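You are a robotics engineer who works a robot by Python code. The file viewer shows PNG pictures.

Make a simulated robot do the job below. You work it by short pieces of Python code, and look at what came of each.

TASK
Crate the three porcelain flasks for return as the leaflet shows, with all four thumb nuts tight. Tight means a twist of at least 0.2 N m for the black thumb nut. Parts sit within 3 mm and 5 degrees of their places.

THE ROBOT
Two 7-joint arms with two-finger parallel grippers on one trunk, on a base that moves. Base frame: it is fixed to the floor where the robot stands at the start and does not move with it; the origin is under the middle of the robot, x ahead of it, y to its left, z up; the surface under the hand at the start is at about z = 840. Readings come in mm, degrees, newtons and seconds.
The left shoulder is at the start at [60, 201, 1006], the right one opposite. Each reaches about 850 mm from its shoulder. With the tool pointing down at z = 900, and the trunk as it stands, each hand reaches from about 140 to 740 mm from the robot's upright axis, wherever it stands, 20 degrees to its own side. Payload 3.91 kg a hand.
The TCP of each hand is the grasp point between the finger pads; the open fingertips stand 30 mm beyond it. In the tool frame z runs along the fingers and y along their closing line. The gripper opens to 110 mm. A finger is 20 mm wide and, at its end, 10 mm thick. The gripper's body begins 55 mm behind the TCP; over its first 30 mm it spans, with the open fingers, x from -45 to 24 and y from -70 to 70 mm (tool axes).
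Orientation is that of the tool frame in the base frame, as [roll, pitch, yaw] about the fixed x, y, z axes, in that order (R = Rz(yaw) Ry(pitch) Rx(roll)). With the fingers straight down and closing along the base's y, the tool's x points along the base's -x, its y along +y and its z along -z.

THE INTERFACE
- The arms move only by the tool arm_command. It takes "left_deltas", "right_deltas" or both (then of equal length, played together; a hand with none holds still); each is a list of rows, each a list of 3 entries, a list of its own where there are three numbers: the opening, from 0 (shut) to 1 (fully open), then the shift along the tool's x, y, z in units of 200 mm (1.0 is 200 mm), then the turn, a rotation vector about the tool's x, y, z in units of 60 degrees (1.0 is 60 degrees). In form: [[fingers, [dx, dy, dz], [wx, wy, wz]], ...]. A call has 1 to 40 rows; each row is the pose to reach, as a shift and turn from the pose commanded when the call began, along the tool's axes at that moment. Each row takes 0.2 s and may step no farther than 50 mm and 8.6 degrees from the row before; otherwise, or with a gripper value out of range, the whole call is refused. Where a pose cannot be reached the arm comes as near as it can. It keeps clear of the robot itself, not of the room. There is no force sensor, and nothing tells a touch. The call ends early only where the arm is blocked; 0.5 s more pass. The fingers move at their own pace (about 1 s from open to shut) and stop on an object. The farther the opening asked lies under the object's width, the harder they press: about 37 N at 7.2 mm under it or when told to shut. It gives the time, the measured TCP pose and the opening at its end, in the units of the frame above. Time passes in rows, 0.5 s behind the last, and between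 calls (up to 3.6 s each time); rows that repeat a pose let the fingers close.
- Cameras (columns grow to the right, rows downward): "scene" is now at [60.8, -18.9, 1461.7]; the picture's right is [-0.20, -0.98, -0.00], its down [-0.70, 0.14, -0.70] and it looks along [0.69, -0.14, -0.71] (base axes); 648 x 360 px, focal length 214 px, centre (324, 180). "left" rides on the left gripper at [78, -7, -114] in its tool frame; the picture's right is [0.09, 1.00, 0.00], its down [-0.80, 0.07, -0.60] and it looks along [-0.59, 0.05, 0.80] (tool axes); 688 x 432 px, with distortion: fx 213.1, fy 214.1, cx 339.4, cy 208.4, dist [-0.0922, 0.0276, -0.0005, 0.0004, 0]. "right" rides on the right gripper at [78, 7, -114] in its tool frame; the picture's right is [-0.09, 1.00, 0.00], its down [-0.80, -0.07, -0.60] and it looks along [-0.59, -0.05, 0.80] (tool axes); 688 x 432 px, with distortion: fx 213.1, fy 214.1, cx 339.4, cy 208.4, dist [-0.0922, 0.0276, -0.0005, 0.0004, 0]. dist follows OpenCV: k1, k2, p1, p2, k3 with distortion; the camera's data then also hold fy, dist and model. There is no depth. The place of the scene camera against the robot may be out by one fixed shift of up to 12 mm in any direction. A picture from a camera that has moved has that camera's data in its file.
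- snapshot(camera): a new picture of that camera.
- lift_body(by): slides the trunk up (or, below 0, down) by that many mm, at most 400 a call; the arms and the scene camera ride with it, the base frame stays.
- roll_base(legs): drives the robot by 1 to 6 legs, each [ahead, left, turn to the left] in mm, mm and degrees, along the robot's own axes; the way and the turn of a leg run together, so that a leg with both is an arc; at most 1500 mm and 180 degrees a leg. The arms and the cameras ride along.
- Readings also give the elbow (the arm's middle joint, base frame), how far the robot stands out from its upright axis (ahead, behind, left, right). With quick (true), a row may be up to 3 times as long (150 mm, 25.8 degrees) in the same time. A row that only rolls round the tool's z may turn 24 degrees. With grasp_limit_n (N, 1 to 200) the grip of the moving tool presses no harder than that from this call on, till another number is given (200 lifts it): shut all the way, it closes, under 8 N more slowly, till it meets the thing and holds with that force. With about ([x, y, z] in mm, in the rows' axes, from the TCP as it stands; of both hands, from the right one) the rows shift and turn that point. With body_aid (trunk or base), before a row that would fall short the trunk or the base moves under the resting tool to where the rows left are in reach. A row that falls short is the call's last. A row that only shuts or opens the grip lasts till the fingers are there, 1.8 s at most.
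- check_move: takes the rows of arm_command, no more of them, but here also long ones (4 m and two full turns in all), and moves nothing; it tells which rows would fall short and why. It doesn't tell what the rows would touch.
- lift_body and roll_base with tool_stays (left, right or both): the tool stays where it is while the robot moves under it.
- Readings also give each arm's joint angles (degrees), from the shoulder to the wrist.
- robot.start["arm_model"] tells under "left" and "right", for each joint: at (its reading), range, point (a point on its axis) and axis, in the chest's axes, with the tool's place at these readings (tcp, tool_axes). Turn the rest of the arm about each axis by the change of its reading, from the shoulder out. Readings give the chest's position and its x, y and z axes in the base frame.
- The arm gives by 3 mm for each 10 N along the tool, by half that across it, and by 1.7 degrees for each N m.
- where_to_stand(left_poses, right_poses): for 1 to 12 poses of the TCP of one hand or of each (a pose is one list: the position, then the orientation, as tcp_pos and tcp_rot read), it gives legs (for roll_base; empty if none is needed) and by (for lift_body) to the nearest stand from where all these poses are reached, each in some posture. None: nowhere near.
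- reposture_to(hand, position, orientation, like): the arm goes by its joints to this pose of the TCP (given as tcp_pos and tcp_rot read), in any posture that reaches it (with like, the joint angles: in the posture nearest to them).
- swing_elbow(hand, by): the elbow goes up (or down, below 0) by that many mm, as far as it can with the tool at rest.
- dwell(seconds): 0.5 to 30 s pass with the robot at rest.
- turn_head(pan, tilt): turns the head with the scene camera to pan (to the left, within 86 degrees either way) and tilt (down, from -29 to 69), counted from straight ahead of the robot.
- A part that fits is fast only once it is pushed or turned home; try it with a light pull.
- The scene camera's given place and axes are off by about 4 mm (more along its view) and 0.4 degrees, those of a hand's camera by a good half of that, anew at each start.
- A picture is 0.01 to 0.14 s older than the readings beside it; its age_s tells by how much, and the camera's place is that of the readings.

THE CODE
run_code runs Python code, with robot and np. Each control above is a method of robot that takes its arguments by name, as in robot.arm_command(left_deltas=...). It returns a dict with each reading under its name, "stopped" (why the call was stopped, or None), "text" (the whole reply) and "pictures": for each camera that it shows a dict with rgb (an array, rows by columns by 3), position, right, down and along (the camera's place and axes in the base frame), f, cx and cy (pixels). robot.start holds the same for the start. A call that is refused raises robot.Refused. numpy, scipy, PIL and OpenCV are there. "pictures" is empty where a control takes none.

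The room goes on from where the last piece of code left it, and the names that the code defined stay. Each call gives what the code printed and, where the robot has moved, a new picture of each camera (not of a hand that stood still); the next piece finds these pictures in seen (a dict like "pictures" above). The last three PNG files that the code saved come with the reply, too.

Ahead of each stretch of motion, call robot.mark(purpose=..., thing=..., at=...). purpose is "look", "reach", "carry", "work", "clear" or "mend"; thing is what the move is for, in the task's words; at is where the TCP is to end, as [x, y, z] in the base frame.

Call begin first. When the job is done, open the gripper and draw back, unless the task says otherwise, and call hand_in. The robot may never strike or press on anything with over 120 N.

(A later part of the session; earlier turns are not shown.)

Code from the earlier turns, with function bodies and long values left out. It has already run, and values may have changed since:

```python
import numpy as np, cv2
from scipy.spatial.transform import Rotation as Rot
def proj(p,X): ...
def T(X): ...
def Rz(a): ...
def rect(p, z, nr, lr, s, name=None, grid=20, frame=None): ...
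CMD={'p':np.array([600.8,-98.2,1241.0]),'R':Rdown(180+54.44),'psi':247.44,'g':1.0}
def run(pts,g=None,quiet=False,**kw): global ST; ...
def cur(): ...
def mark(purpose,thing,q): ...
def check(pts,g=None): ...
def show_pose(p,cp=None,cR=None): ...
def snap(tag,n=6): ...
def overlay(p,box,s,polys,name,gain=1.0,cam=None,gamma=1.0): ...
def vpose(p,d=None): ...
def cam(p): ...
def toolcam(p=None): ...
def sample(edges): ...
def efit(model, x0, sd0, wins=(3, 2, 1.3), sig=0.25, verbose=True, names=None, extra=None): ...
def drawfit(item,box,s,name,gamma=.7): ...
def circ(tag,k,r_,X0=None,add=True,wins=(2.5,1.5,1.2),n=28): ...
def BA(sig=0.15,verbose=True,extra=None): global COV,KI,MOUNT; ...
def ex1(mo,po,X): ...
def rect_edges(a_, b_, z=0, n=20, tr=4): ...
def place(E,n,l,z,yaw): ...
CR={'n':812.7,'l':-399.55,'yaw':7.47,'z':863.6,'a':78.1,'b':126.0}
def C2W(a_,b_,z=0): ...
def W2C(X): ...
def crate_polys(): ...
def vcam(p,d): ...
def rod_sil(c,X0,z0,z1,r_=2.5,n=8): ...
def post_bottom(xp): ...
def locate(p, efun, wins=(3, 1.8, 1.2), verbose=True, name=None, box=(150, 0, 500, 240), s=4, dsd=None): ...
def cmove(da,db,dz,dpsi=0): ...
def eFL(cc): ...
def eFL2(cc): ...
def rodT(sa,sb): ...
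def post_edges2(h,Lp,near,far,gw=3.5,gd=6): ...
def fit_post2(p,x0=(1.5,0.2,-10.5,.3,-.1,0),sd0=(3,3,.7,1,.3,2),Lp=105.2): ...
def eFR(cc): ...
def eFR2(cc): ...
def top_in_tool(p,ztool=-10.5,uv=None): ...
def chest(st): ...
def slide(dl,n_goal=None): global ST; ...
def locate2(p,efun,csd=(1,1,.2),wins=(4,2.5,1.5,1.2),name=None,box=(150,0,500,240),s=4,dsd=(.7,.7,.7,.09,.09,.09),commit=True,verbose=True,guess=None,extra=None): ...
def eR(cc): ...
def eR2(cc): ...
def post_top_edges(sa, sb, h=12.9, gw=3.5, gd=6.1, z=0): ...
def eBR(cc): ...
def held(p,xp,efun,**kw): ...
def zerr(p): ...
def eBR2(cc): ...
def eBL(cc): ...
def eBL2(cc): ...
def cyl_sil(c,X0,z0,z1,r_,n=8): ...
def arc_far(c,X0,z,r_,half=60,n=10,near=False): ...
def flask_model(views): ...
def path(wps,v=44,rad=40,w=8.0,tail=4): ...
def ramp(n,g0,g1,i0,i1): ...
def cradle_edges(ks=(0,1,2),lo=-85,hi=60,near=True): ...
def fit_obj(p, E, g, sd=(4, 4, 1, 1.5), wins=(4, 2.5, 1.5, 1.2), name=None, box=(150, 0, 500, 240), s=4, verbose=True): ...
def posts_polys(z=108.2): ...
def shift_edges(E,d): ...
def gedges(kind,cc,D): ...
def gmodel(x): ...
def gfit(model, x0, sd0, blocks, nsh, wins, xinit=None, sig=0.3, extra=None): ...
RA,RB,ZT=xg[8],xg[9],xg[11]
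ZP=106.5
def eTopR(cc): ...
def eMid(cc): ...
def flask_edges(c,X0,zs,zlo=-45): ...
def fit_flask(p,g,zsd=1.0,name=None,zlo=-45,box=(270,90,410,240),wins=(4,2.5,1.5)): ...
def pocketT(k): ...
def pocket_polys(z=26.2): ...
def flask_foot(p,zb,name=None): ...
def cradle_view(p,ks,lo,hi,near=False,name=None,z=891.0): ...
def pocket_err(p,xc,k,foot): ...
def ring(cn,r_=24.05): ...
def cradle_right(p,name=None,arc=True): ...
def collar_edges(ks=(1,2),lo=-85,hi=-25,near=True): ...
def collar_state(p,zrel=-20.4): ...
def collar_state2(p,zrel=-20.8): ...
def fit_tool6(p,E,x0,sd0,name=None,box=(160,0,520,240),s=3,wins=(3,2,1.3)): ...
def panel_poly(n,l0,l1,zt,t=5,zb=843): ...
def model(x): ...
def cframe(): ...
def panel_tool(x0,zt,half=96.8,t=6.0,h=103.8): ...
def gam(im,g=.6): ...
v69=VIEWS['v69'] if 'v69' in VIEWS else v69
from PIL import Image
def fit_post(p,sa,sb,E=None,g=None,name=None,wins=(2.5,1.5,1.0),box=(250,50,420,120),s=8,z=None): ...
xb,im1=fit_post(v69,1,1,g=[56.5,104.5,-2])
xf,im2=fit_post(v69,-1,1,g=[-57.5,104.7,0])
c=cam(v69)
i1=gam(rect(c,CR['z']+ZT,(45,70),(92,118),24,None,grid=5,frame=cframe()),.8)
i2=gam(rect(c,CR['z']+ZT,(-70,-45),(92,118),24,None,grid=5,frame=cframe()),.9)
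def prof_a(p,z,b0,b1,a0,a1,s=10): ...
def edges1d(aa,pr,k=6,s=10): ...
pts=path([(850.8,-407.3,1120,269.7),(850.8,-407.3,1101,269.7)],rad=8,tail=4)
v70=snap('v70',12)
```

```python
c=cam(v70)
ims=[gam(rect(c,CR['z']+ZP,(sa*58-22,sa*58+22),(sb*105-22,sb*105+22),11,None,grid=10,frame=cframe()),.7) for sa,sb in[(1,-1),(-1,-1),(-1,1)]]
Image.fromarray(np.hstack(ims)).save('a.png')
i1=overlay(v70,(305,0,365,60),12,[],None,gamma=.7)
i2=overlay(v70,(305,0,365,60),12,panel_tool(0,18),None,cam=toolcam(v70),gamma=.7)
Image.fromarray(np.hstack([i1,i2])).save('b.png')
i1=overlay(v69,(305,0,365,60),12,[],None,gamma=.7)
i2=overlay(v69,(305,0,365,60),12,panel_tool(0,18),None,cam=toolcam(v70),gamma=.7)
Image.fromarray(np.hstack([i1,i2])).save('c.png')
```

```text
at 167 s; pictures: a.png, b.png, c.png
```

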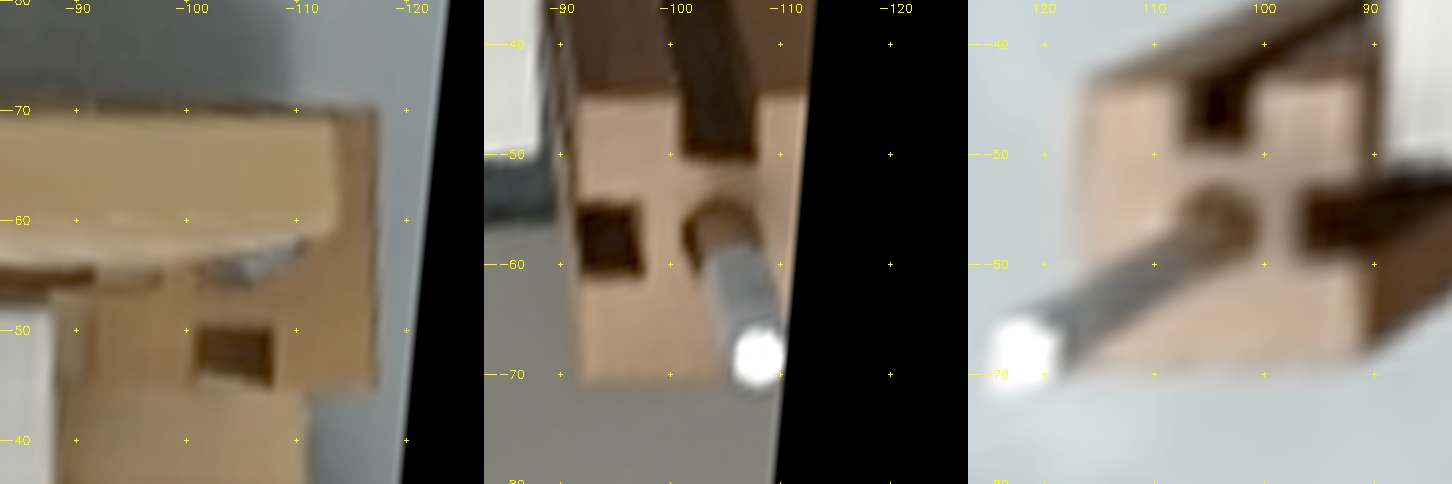

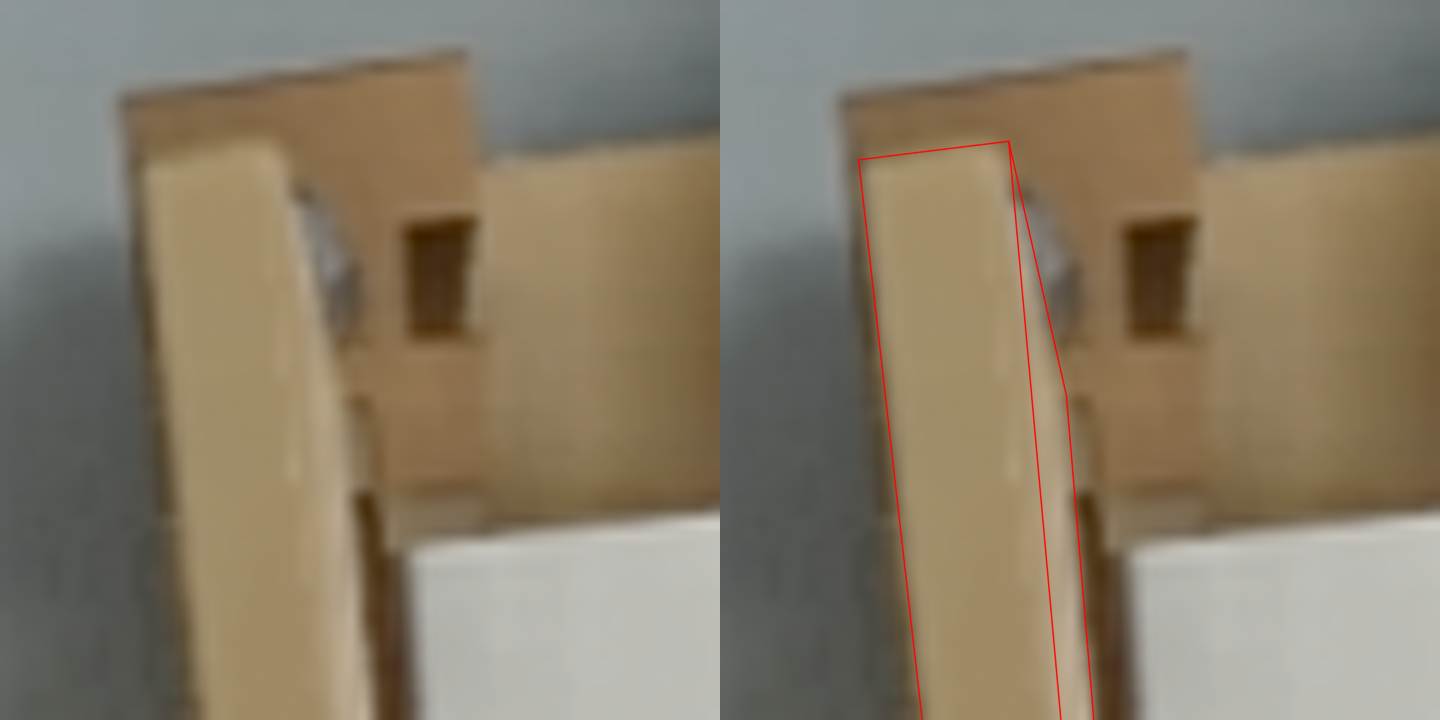

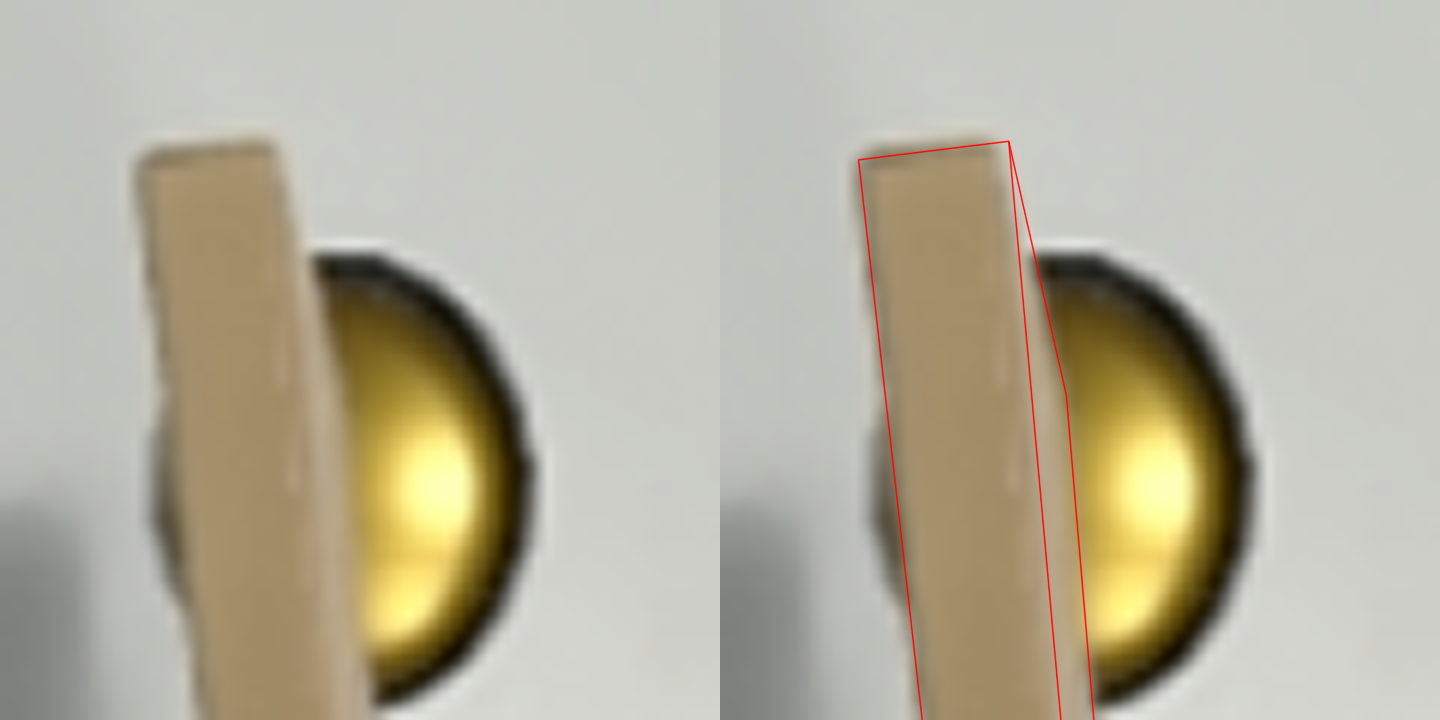

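```python
def panel_fit(ps,half=96.8,zt=18.,h=103.8,xlo_top=22,xlo_bot=-35,name=None,t0=6.0,tsd=.3):
    def model(x):
        x0,y0,rx,ry,rz,t=x;Rp=Rot.from_rotvec(np.radians([rx,ry,rz])).as_matrix()
        E=[('s',(xlo_top,-t/2,0),(half-2,-t/2,0),40),('s',(xlo_bot,t/2,h),(half-8,t/2,h),40),('s',(half,-t/2+1,0),(half,t/2-1,0),6),('s',(half,t/2,8),(half,t/2,h-15),14)]
        X,Tn,ID=sample(E);return [(toolcam(p),X@Rp.T+[x0,y0,zt],Tn@Rp.T,ID) for p in ps]
    x=efit(model,[0,0,0,0,0,t0],[2,.3,.3,.3,.3,tsd],wins=(1.5,1.2,1.0),names='x0 y0 rx ry rz t'.split())
    if name: drawfit(model(x)[-1],(300,0,380,180),6,name)
    Rp=Rot.from_rotvec(np.radians(x[2:5])).as_matrix()
    cs=np.array([(half,0,h),(-half,0,h)])@Rp.T+[x[0],x[1],zt]
    print('bottom corners (tool)',np.round(cs,2).tolist());return cs
cs69=panel_fit([v69]);cs70=panel_fit([v70]);csb=panel_fit([v69,v70],name='a.png')
def post_edges_sel(sel,h=12.9,gw=3.6,gd=6.1):
    # sel: list of codes in seated-post coordinates; 'A' = outer a edge, 'B' = outer b edge, 'a' = inner a face, 'b' = inner b face, 'gs' short-wall groove, 'gl' long-wall groove
    sa,sb,codes=sel;E=[]
    for k in codes:
        if k=='A': E+=[('s',(sa*h,-h+2,0),(sa*h,h-2,0),10)]
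        if k=='A+': E+=[('s',(sa*h,sb*9,0),(sa*h,sb*(h-1),0),4)]
        if k=='A-': E+=[('s',(sa*h,-sb*(h-1.5),0),(sa*h,-sb*3,0),6)]
        if k=='B': E+=[('s',(-h+2,sb*h,0),(h-2,sb*h,0),10)]
        if k=='Bi': E+=[('s',(-sa*(h-2),sb*h,0),(0,sb*h,0),6)]
        if k=='a': E+=[('s',(-sa*h,j*(gw+1.5),0),(-sa*h,j*(h-1.5),0),4) for j in(-1,1)]
        if k=='a-': E+=[('s',(-sa*h,-sb*(gw+1.5),0),(-sa*h,-sb*(h-1.5),0),4)]
        if k=='a+': E+=[('s',(-sa*h,sb*(gw+1.5),0),(-sa*h,sb*(h-1.5),0),4)]
        if k=='b': E+=[('s',(j*(gw+1.5),-sb*h,0),(j*(h-1.5),-sb*h,0),4) for j in(-1,1)]
        if k=='gs': E+=[('s',(-sa*(h-gd),-2.2,0),(-sa*(h-gd),2.2,0),4)]+[('s',(-sa*(h-gd+1.5),j*gw,0),(-sa*(h-1.2),j*gw,0),3) for j in(-1,1)]
        if k=='gl': E+=[('s',(-2.2,-sb*(h-gd),0),(2.2,-sb*(h-gd),0),4)]+[('s',(j*gw,-sb*(h-gd+1.5),0),(j*gw,-sb*(h-1.2),0),3) for j in(-1,1)]
    return E
PO={(1,1):np.array([-.5,0,-2.]),(-1,1):np.array([.5,0,0.]),(1,-1):np.zeros(3),(-1,-1):np.zeros(3)}
def hand_vs_posts(p,sels,psd=(.35,.35,.8),extraE=None,name=None,box=(290,0,500,230),s=5,wins=(3,2,1.2,1.0),dsd=(2,2,1.0,.12,.12,.5)):
    S=[sample(post_edges_sel(q)) for q in sels];keys=[(q[0],q[1]) for q in sels]
    def model(x):
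        Xs=[];Ts=[];Is=[];k0=0
        for i,((X,Tn,ID),k) in enumerate(zip(S,keys)):
            o=x[6+3*i:9+3*i];M=Rz(CR['yaw']-13+o[2]);Xs.append(X@M.T+C2W(k[0]*RA+o[0],k[1]*RB+o[1],ZP));Ts.append(Tn@M.T);Is.append(ID+k0);k0+=ID.max()+1
        if extraE:
            X,Tn,ID=sample(extraE);M=Rz(CR['yaw']-13);Xs.append(X@M.T+C2W(0,0,0));Ts.append(Tn@M.T);Is.append(ID+k0)
        return [(vcam(p,x[:6]),np.vstack(Xs),np.vstack(Ts),np.concatenate(Is))]
    x=efit(model,np.r_[np.zeros(6),np.concatenate([PO[k] for k in keys])],np.r_[dsd,np.tile(psd,len(keys))],wins=wins,names='dx dy dz rx ry rz'.split()+[f'{k}{j}' for k in keys for j in 'aby'])
    p['d']=x[:6]
    if name: drawfit(model(x)[0],box,s,name)
    return {k:x[6+3*i:9+3*i] for i,k in enumerate(keys)}
def corners_in_crate(p,cs):
    p_,R_=vpose(p);out=np.array([W2C(p_+R_@q) for q in cs]);print('corners (a,b,z-ZP)',np.round(out-[0,0,ZP],2).tolist());return out
sel70=[(1,-1,['A','B','a+','gs']),(-1,-1,['A-','a-','gs','gl']),(-1,1,['a','B','gs','gl','b'])]
po=hand_vs_posts(v70,sel70,name='b.png')
corners_in_crate(v70,csb);print(T(vpose(v70)[0]-CMD['p']))
```

```text
fit {'x0': ((0.25), (0.07)), 'y0': ((-0.31), (0.09)), 'rx': ((-0.15), (0.07)), 'ry': ((0.02), (0.24)), 'rz': ((-0.07), (0.05)), 't': ((5.74), (0.11))}
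  res 0:-0.02(37) 1:-0.02(36) 2:0.02(6) 3:-0.03(14)
bottom corners (tool) [[97.09, -0.15, 121.76], [-96.51, 0.08, 121.84]]
fit {'x0': ((0.02), (0.09)), 'y0': ((0.13), (0.09)), 'rx': ((-0.01), (0.07)), 'ry': ((-0.14), (0.28)), 'rz': ((-0.15), (0.05)), 't': ((5.68), (0.1))}
  res 0:-0.01(40) 1:0.01(39) 2:0.02(6) 3:-0.05(14)
bottom corners (tool) [[96.57, -0.11, 122.04], [-97.03, 0.41, 121.56]]
fit {'x0': ((0.23), (0.08)), 'y0': ((-0.14), (0.08)), 'rx': ((-0.11), (0.06)), 'ry': ((-0.26), (0.27)), 'rz': ((-0.07), (0.04)), 't': ((5.68), (0.09))}
  res 0:0.34(39) 1:0.04(35) 2:0.23(6) 3:-0.06(14)
  res 0:-0.31(40) 1:-0.03(39) 2:-0.47(5) 3:-0.01(14)
bottom corners (tool) [[96.55, -0.05, 122.24], [-97.05, 0.17, 121.35]]
fit {'dx': ((0.61), (0.42)), 'dy': ((-0.45), (0.43)), 'dz': ((2.29), (0.52)), 'rx': ((-0.01), (0.11)), 'ry': ((0.07), (0.14)), 'rz': ((0.17), (0.11)), '(1, -1)a': ((-0.09), (0.29)), '(1, -1)b': ((0.0), (0.28)), '(1, -1)y': ((0.43), (0.44)), '(-1, -1)a': ((-0.01), (0.26)), '(-1, -1)b': ((-0.06), (0.25)), '(-1, -1)y': ((0.35), (0.48)), '(-1, 1)a': ((0.58), (0.34)), '(-1, 1)b': ((0.07), (0.33)), '(-1, 1)y': ((0.91), (0.6))}
  res 0:0.43(10) 1:-0.15(10) 2:0.16(4) 3:-0.09(4) 4:-0.32(3) 5:-0.61(3) 6:0.20(6) 7:0.19(4) 8:-0.10(4) 9:-0.22(3) 10:0.09(3) 11:0.18(4) 12:0.11(3) 13:0.11(3) 14:-0.09(4) 15:0.25(2) 16:0.12(8) 17:-0.08(4) 18:0.04(3) 19:-0.05(3) 20:-0.17(4) 21:-0.01(3) 22:0.18(3) 23:-0.06(4) 24:0.04(4)
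corners (a,b,z-ZP) [[59.31, -97.32, 11.52], [59.81, 96.28, 12.13]]
[-0.3 -0.   4.2]
at 167 s; pictures: a.png, b.png
```

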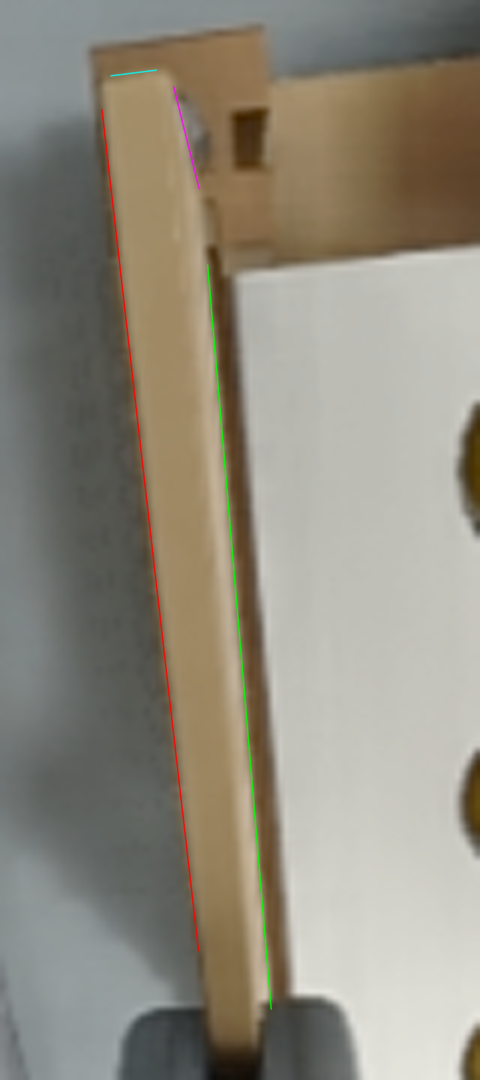

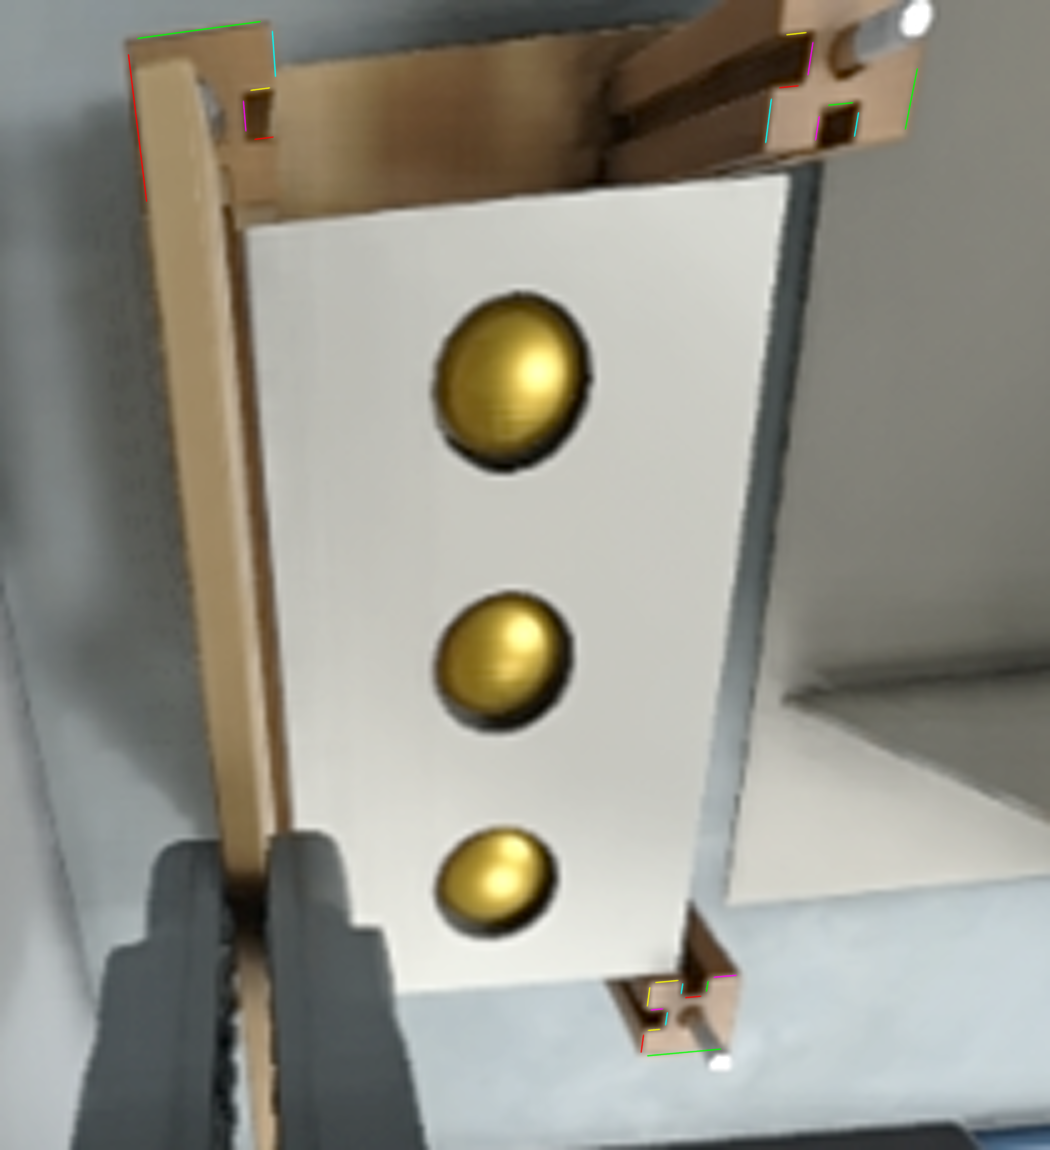

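```python
q=cur();print(q)
tgt=(q[0]-1.9,q[1],q[2]-8.5,q[3]+.3)
run(path([tgt],v=6,tail=1))
v71=snap('v71',12)
po=hand_vs_posts(v71,sel70,name='b.png',dsd=(2,2,2,.12,.12,.5))
cs71=panel_fit([v71])
corners_in_crate(v71,csb);print(T(vpose(v71)[0]-CMD['p']))
c=cam(v71)
Image.fromarray(gam(rect(c,CR['z']+ZP,(38,78),(-125,-70),20,None,grid=10,frame=cframe()),.7)).save('a.png')
```

```text
[ 850.8 -407.3 1101.   269.7]
t 168.1 stopped None cmd [ 848.9 -407.3 1092.5] 270.0 meas-cmd [-2.3 -1.2  2.9] rot [-0.1, -0.1, 0.0] w 4.9 
  q [87.6, 44.5, -50.6, 33.6, 43.5, 91.8, -135.8] elbow [ 629.1 -183.3 1291.4] chest z 1144.8
fit {'dx': ((0.34), (0.55)), 'dy': ((0.24), (0.45)), 'dz': ((0.16), (0.61)), 'rx': ((0.05), (0.12)), 'ry': ((0.16), (0.22)), 'rz': ((0.11), (0.12)), '(1, -1)a': ((-0.08), (0.29)), '(1, -1)b': ((0.2), (0.32)), '(1, -1)y': ((-0.34), (0.35)), '(-1, -1)a': ((-0.05), (0.27)), '(-1, -1)b': ((0.07), (0.27)), '(-1, -1)y': ((0.48), (0.45)), '(-1, 1)a': ((0.63), (0.35)), '(-1, 1)b': ((-0.37), (0.47)), '(-1, 1)y': ((0.08), (0.52))}
  res 0:-0.16(10) 1:-0.11(10) 2:-0.01(4) 3:0.28(4) 4:-0.03(3) 5:-0.56(3) 6:0.26(6) 7:0.19(4) 8:-0.04(4) 9:-0.15(3) 10:0.05(3) 11:0.07(4) 12:0.10(3) 13:0.15(3) 14:-0.07(4) 15:0.16(3) 16:0.31(8) 17:-0.02(4) 18:-0.06(3) 19:-0.19(3) 20:-0.10(4) 21:-0.05(3) 22:0.12(3) 23:0.15(4) 24:-0.07(4)
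fit {'x0': ((1.09), (0.21)), 'y0': ((0.29), (0.11)), 'rx': ((-0.64), (0.09)), 'ry': ((-3.73), (0.58)), 'rz': ((-0.48), (0.06)), 't': ((5.93), (0.12))}
  res 0:0.00(40) 1:-0.04(35) 2:0.04(6) 3:-0.11(14)
bottom corners (tool) [[90.94, 0.71, 127.87], [-102.24, 2.25, 115.27]]
corners (a,b,z-ZP) [[56.41, -97.43, 1.79], [55.31, 96.17, 2.52]]
[-1.8 -0.2  3. ]
at 168 s; pictures: scene, right, b.png, a.png
```

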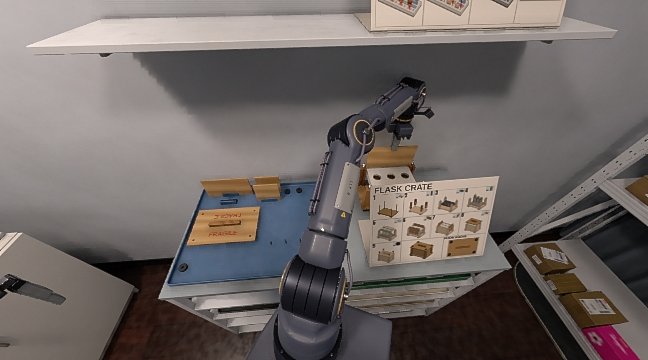

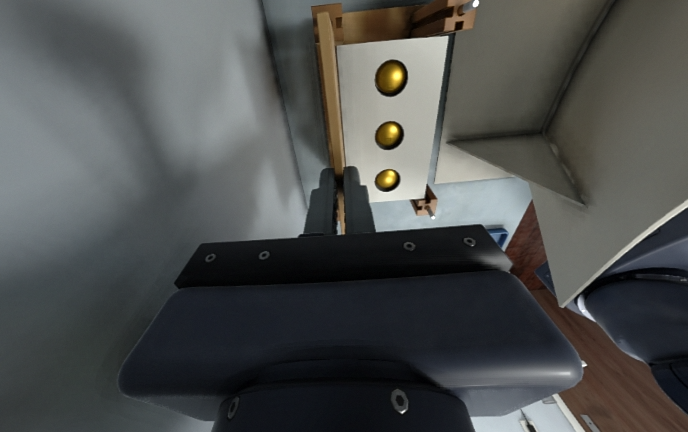

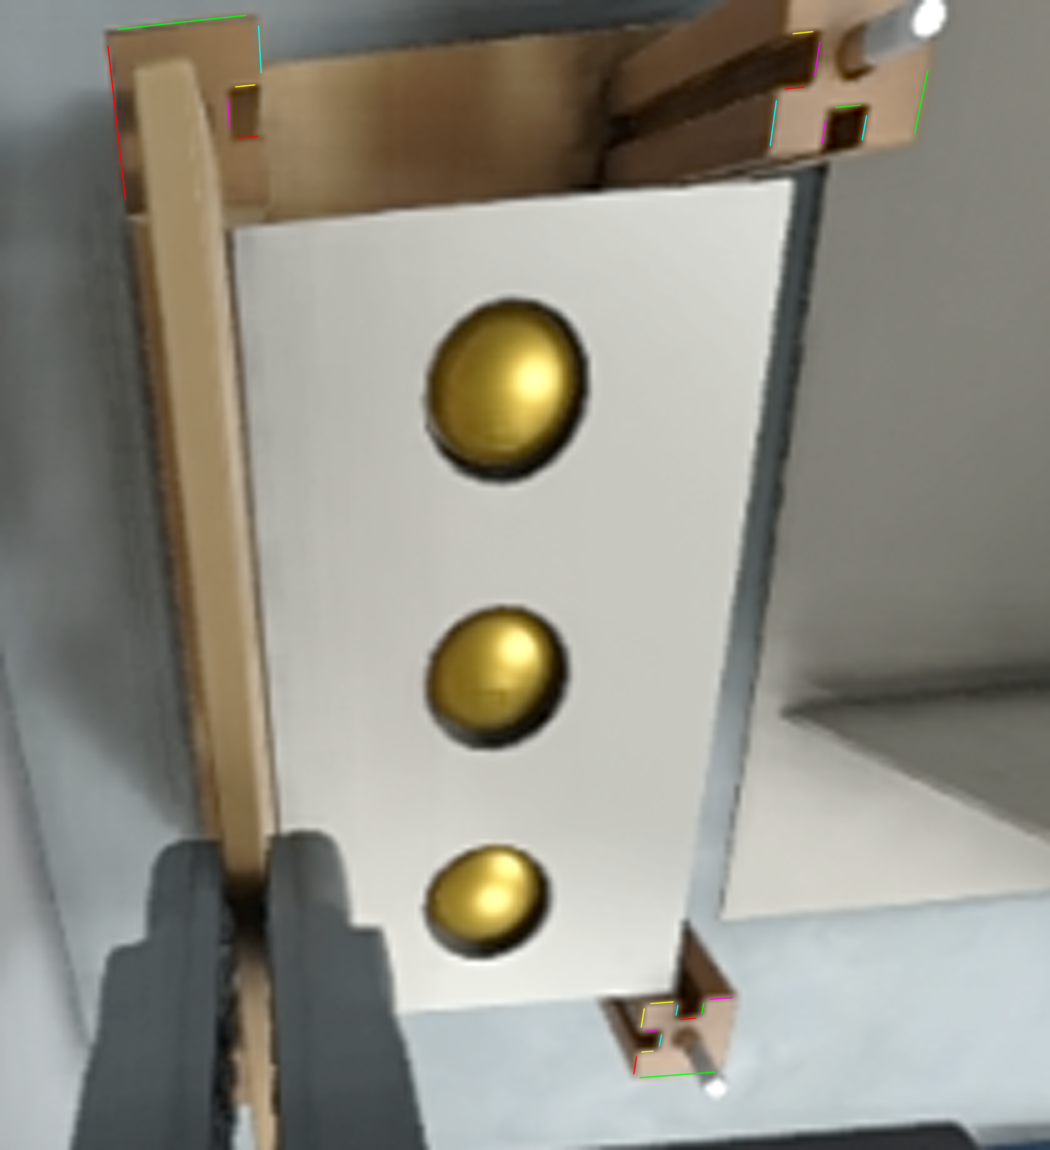

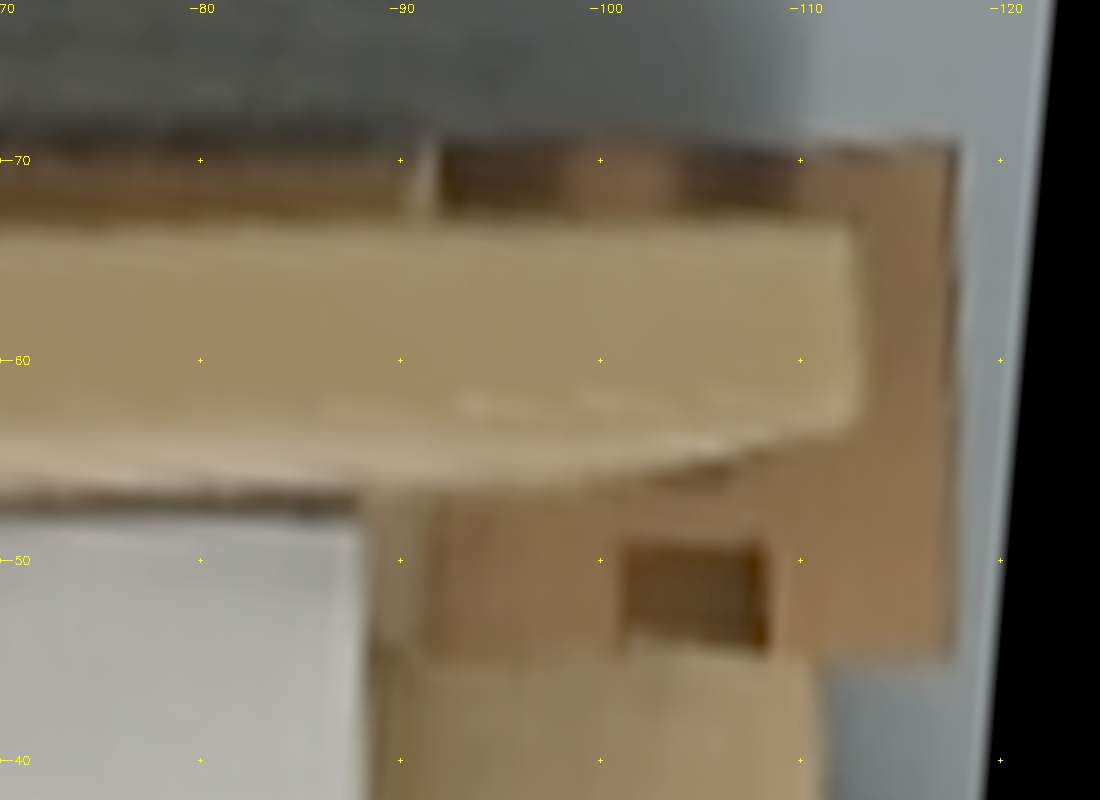

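```python
q=cur()
run([np.array([q[0]+1.6,q[1],q[2]-.3,q[3]-.12])])
v72=snap('v72',12)
po=hand_vs_posts(v72,sel70,name='b.png',dsd=(2,2,2,.12,.12,.5))
corners_in_crate(v72,csb);print(T(vpose(v72)[0]-CMD['p']))
c=cam(v72)
Image.fromarray(gam(rect(c,CR['z']+ZP,(38,78),(-125,-70),20,None,grid=10,frame=cframe()),.7)).save('a.png')
```

```text
t 168.8 stopped None cmd [ 850.5 -407.3 1092.2] 269.88 meas-cmd [-2.9 -0.7  1. ] rot [-0.1, -0.1, 0.12] w 4.9 
  q [88.0, 44.9, -50.4, 32.7, 43.7, 92.2, -135.5] elbow [ 627.2 -186.  1289.6] chest z 1144.8
fit {'dx': ((0.73), (0.54)), 'dy': ((0.72), (0.44)), 'dz': ((1.84), (0.62)), 'rx': ((0.03), (0.11)), 'ry': ((0.15), (0.21)), 'rz': ((0.14), (0.12)), '(1, -1)a': ((-0.11), (0.3)), '(1, -1)b': ((0.17), (0.31)), '(1, -1)y': ((-0.46), (0.34)), '(-1, -1)a': ((-0.03), (0.27)), '(-1, -1)b': ((0.09), (0.27)), '(-1, -1)y': ((0.37), (0.46)), '(-1, 1)a': ((0.63), (0.35)), '(-1, 1)b': ((-0.4), (0.49)), '(-1, 1)y': ((0.34), (0.54))}
  res 0:-0.15(10) 1:-0.08(10) 2:0.04(4) 3:0.30(4) 4:-0.09(3) 5:-0.55(3) 6:0.25(6) 7:0.17(4) 8:-0.06(4) 9:-0.15(3) 10:0.07(3) 11:0.14(4) 12:0.20(3) 13:0.08(3) 14:-0.02(4) 15:0.24(2) 16:0.22(8) 17:-0.04(4) 18:0.04(3) 19:-0.07(3) 20:-0.29(4) 21:0.02(3) 22:0.12(3) 23:0.13(4) 24:-0.13(4)
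corners (a,b,z-ZP) [[58.19, -97.06, 2.0], [57.05, 96.53, 2.61]]
[-1.6  0.2  3.4]
at 169 s; pictures: scene, b.png, a.png
```

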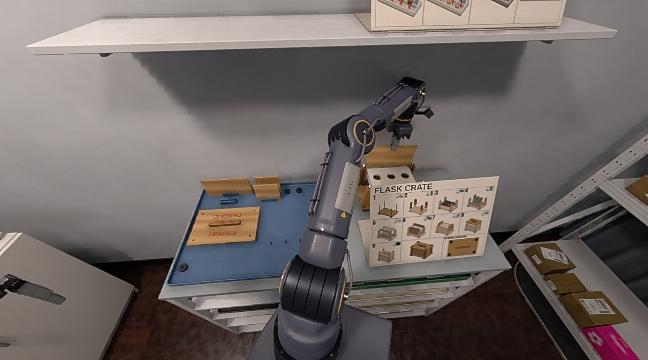

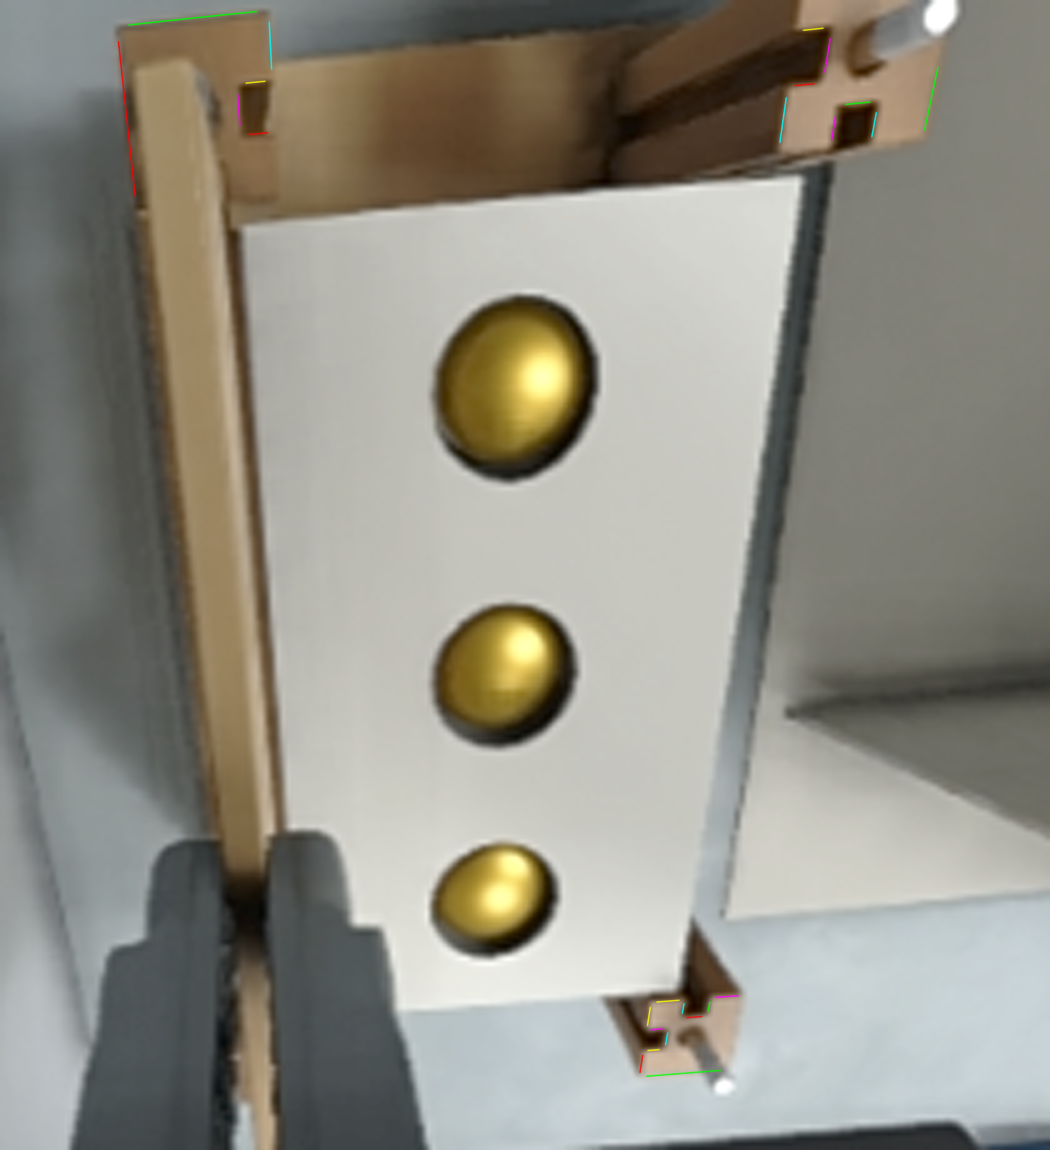

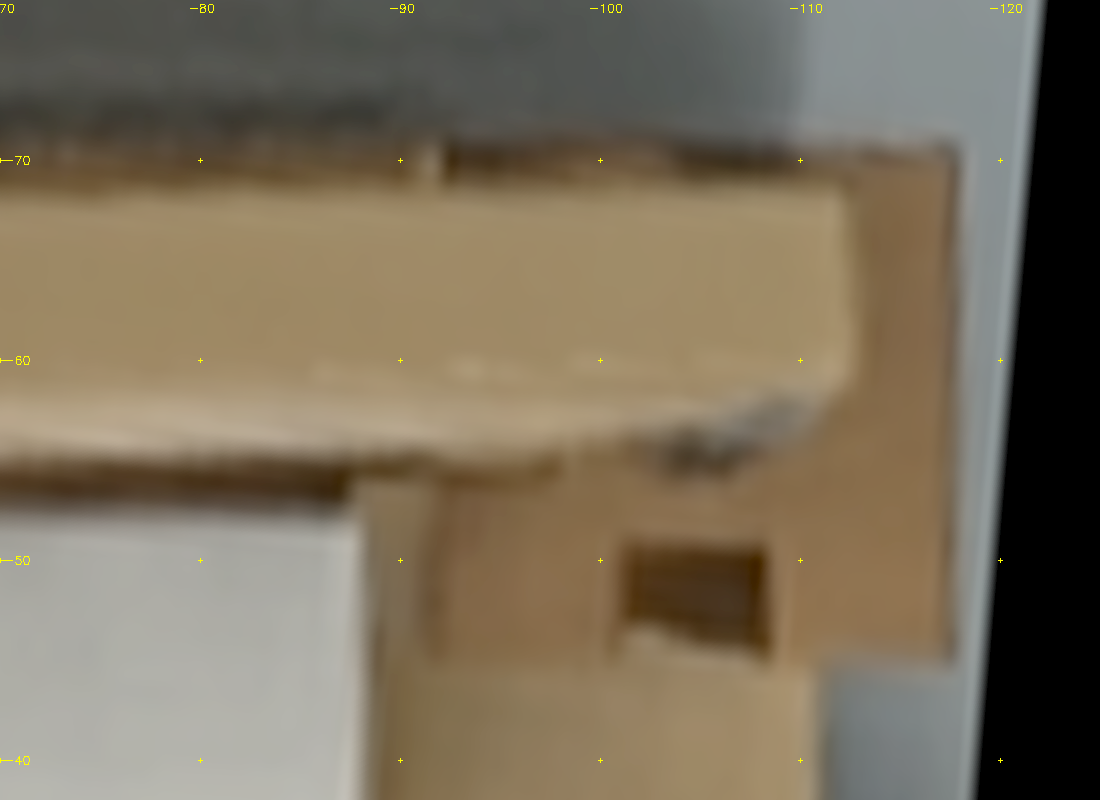

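```python
q=cur()
run([np.array([q[0]-.2,q[1],q[2]-2.0,q[3]-.04]),np.array([q[0]-.2,q[1],q[2]-4.0,q[3]-.04]),np.array([q[0]-.2,q[1],q[2]-5.8,q[3]-.04])])
v73=snap('v73',12)
po=hand_vs_posts(v73,sel70,name='b.png',dsd=(2,2,2,.12,.12,.5))
corners_in_crate(v73,csb);print(T(vpose(v73)[0]-CMD['p']))
i1=overlay(v72,(305,0,365,60),12,panel_tool(0,18),None,cam=toolcam(v70),gamma=.7)
i2=overlay(v73,(305,0,365,60),12,panel_tool(0,18),None,cam=toolcam(v70),gamma=.7)
Image.fromarray(np.hstack([i1,i2])).save('a.png')
```

```text
t 169.5 stopped None cmd [ 850.3 -407.3 1086.4] 269.84 meas-cmd [-3.8  0.5  5.7] rot [0.2, -0.1, 0.06] w 4.9 
  q [87.3, 44.6, -50.5, 34.2, 43.5, 91.2, -135.9] elbow [ 625.9 -182.8 1290. ] chest z 1144.8
fit {'dx': ((0.82), (0.58)), 'dy': ((-0.04), (0.44)), 'dz': ((1.17), (0.62)), 'rx': ((0.02), (0.11)), 'ry': ((0.18), (0.24)), 'rz': ((0.18), (0.12)), '(1, -1)a': ((-0.07), (0.29)), '(1, -1)b': ((0.21), (0.32)), '(1, -1)y': ((-0.56), (0.37)), '(-1, -1)a': ((-0.06), (0.28)), '(-1, -1)b': ((0.06), (0.27)), '(-1, -1)y': ((0.29), (0.45)), '(-1, 1)a': ((0.61), (0.35)), '(-1, 1)b': ((-0.35), (0.46)), '(-1, 1)y': ((0.08), (0.53))}
  res 0:-0.16(10) 1:-0.06(10) 2:-0.02(4) 3:0.33(4) 4:-0.06(3) 5:-0.77(2) 6:0.24(6) 7:0.19(4) 8:-0.06(4) 9:-0.14(3) 10:0.05(3) 11:0.12(4) 12:0.20(3) 13:0.11(3) 14:-0.04(4) 15:0.24(3) 16:0.37(8) 17:0.02(4) 18:0.02(3) 19:-0.18(3) 20:-0.05(4) 21:0.04(3) 22:0.11(3) 23:0.19(4) 24:-0.17(4)
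corners (a,b,z-ZP) [[57.07, -96.91, -0.69], [55.97, 96.69, -0.08]]
[-2.9  0.4  6.6]
at 170 s; pictures: scene, right, b.png, a.png
```

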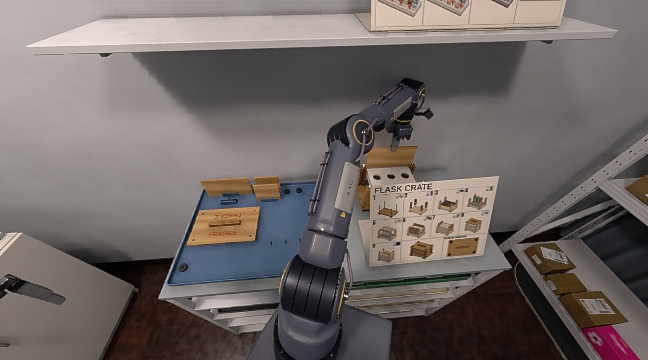

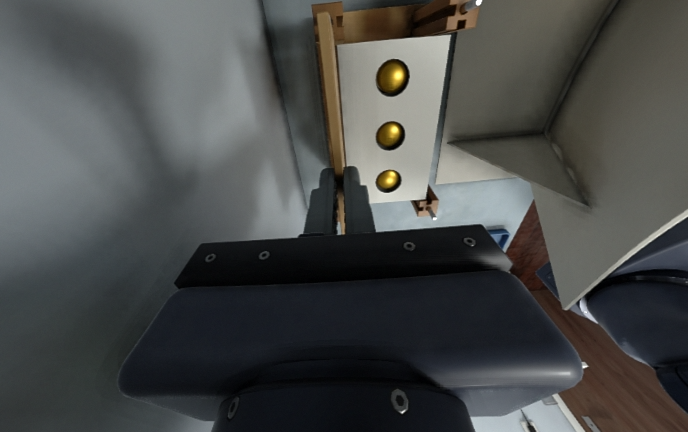

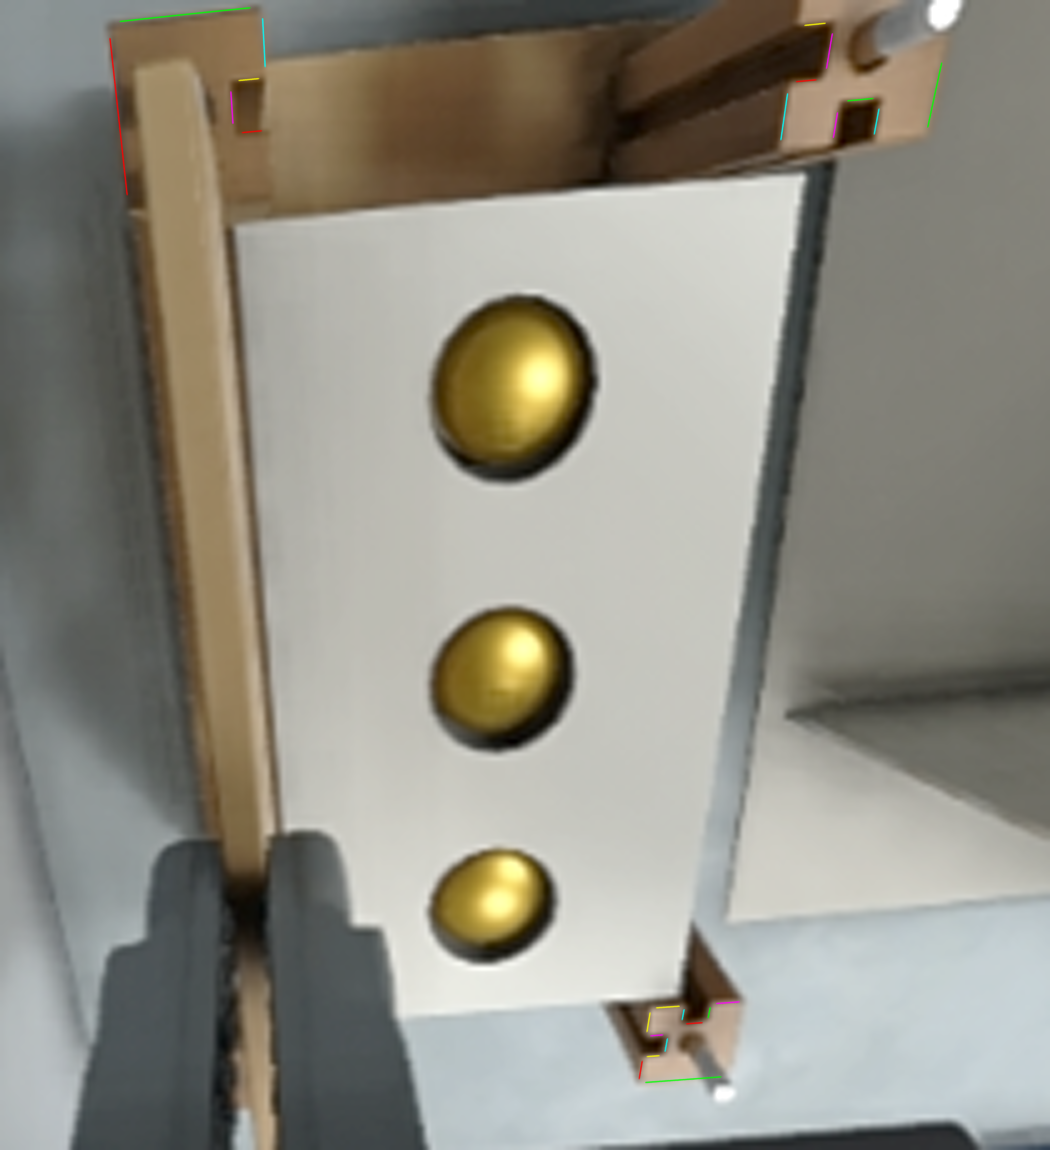

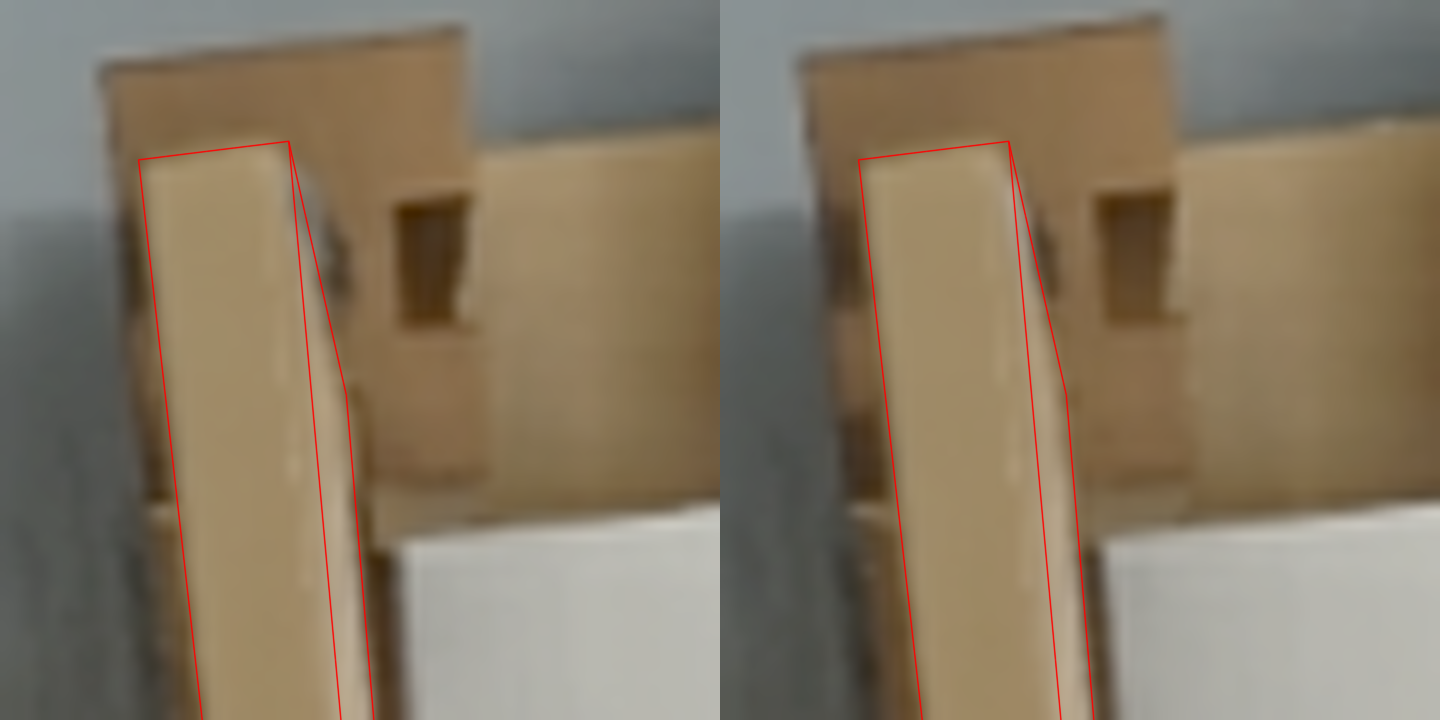

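```python
q=cur()
run([np.array([q[0]+.9,q[1],q[2]+.3,q[3]-.05]),np.array([q[0]+1.8,q[1],q[2]+.3,q[3]-.1])])
v74=snap('v74',12)
po=hand_vs_posts(v74,sel70,name=None,dsd=(2,2,2,.12,.12,.5))
corners_in_crate(v74,csb);print(T(vpose(v74)[0]-CMD['p']))
i1=overlay(v73,(305,0,365,60),12,panel_tool(0,18),None,cam=toolcam(v70),gamma=.7)
i2=overlay(v74,(305,0,365,60),12,panel_tool(0,18),None,cam=toolcam(v70),gamma=.7)
Image.fromarray(np.hstack([i1,i2])).save('a.png')
```

```text
t 170.3 stopped None cmd [ 852.1 -407.3 1086.7] 269.74 meas-cmd [-3.2 -0.3  2.8] rot [-0.1, -0.1, 0.26] w 4.9 
  q [87.4, 45.0, -50.4, 33.5, 43.5, 91.4, -135.5] elbow [ 628.8 -180.9 1289.5] chest z 1144.8
fit {'dx': ((0.68), (0.61)), 'dy': ((0.33), (0.45)), 'dz': ((1.31), (0.7)), 'rx': ((0.03), (0.11)), 'ry': ((0.2), (0.26)), 'rz': ((0.07), (0.12)), '(1, -1)a': ((-0.05), (0.29)), '(1, -1)b': ((0.24), (0.33)), '(1, -1)y': ((-0.49), (0.38)), '(-1, -1)a': ((-0.1), (0.29)), '(-1, -1)b': ((0.06), (0.28)), '(-1, -1)y': ((0.44), (0.46)), '(-1, 1)a': ((0.63), (0.36)), '(-1, 1)b': ((-0.42), (0.51)), '(-1, 1)y': ((0.22), (0.53))}
  res 0:-0.22(10) 1:-0.05(4) 2:-0.12(4) 3:0.22(4) 4:0.02(3) 5:-0.17(3) 6:0.20(6) 7:0.25(4) 8:-0.10(4) 9:-0.13(3) 10:0.01(3) 11:0.14(4) 12:0.12(3) 13:0.20(3) 14:-0.10(4) 15:0.22(4) 16:0.39(9) 17:-0.11(4) 18:-0.02(3) 19:-0.19(3) 20:-0.05(4) 21:0.05(3) 22:0.04(3) 23:0.16(4) 24:-0.16(4)
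corners (a,b,z-ZP) [[58.43, -96.35, -2.46], [57.55, 97.25, -1.74]]
[-2.7  0.9  4.5]
at 170 s; pictures: scene, a.png
```

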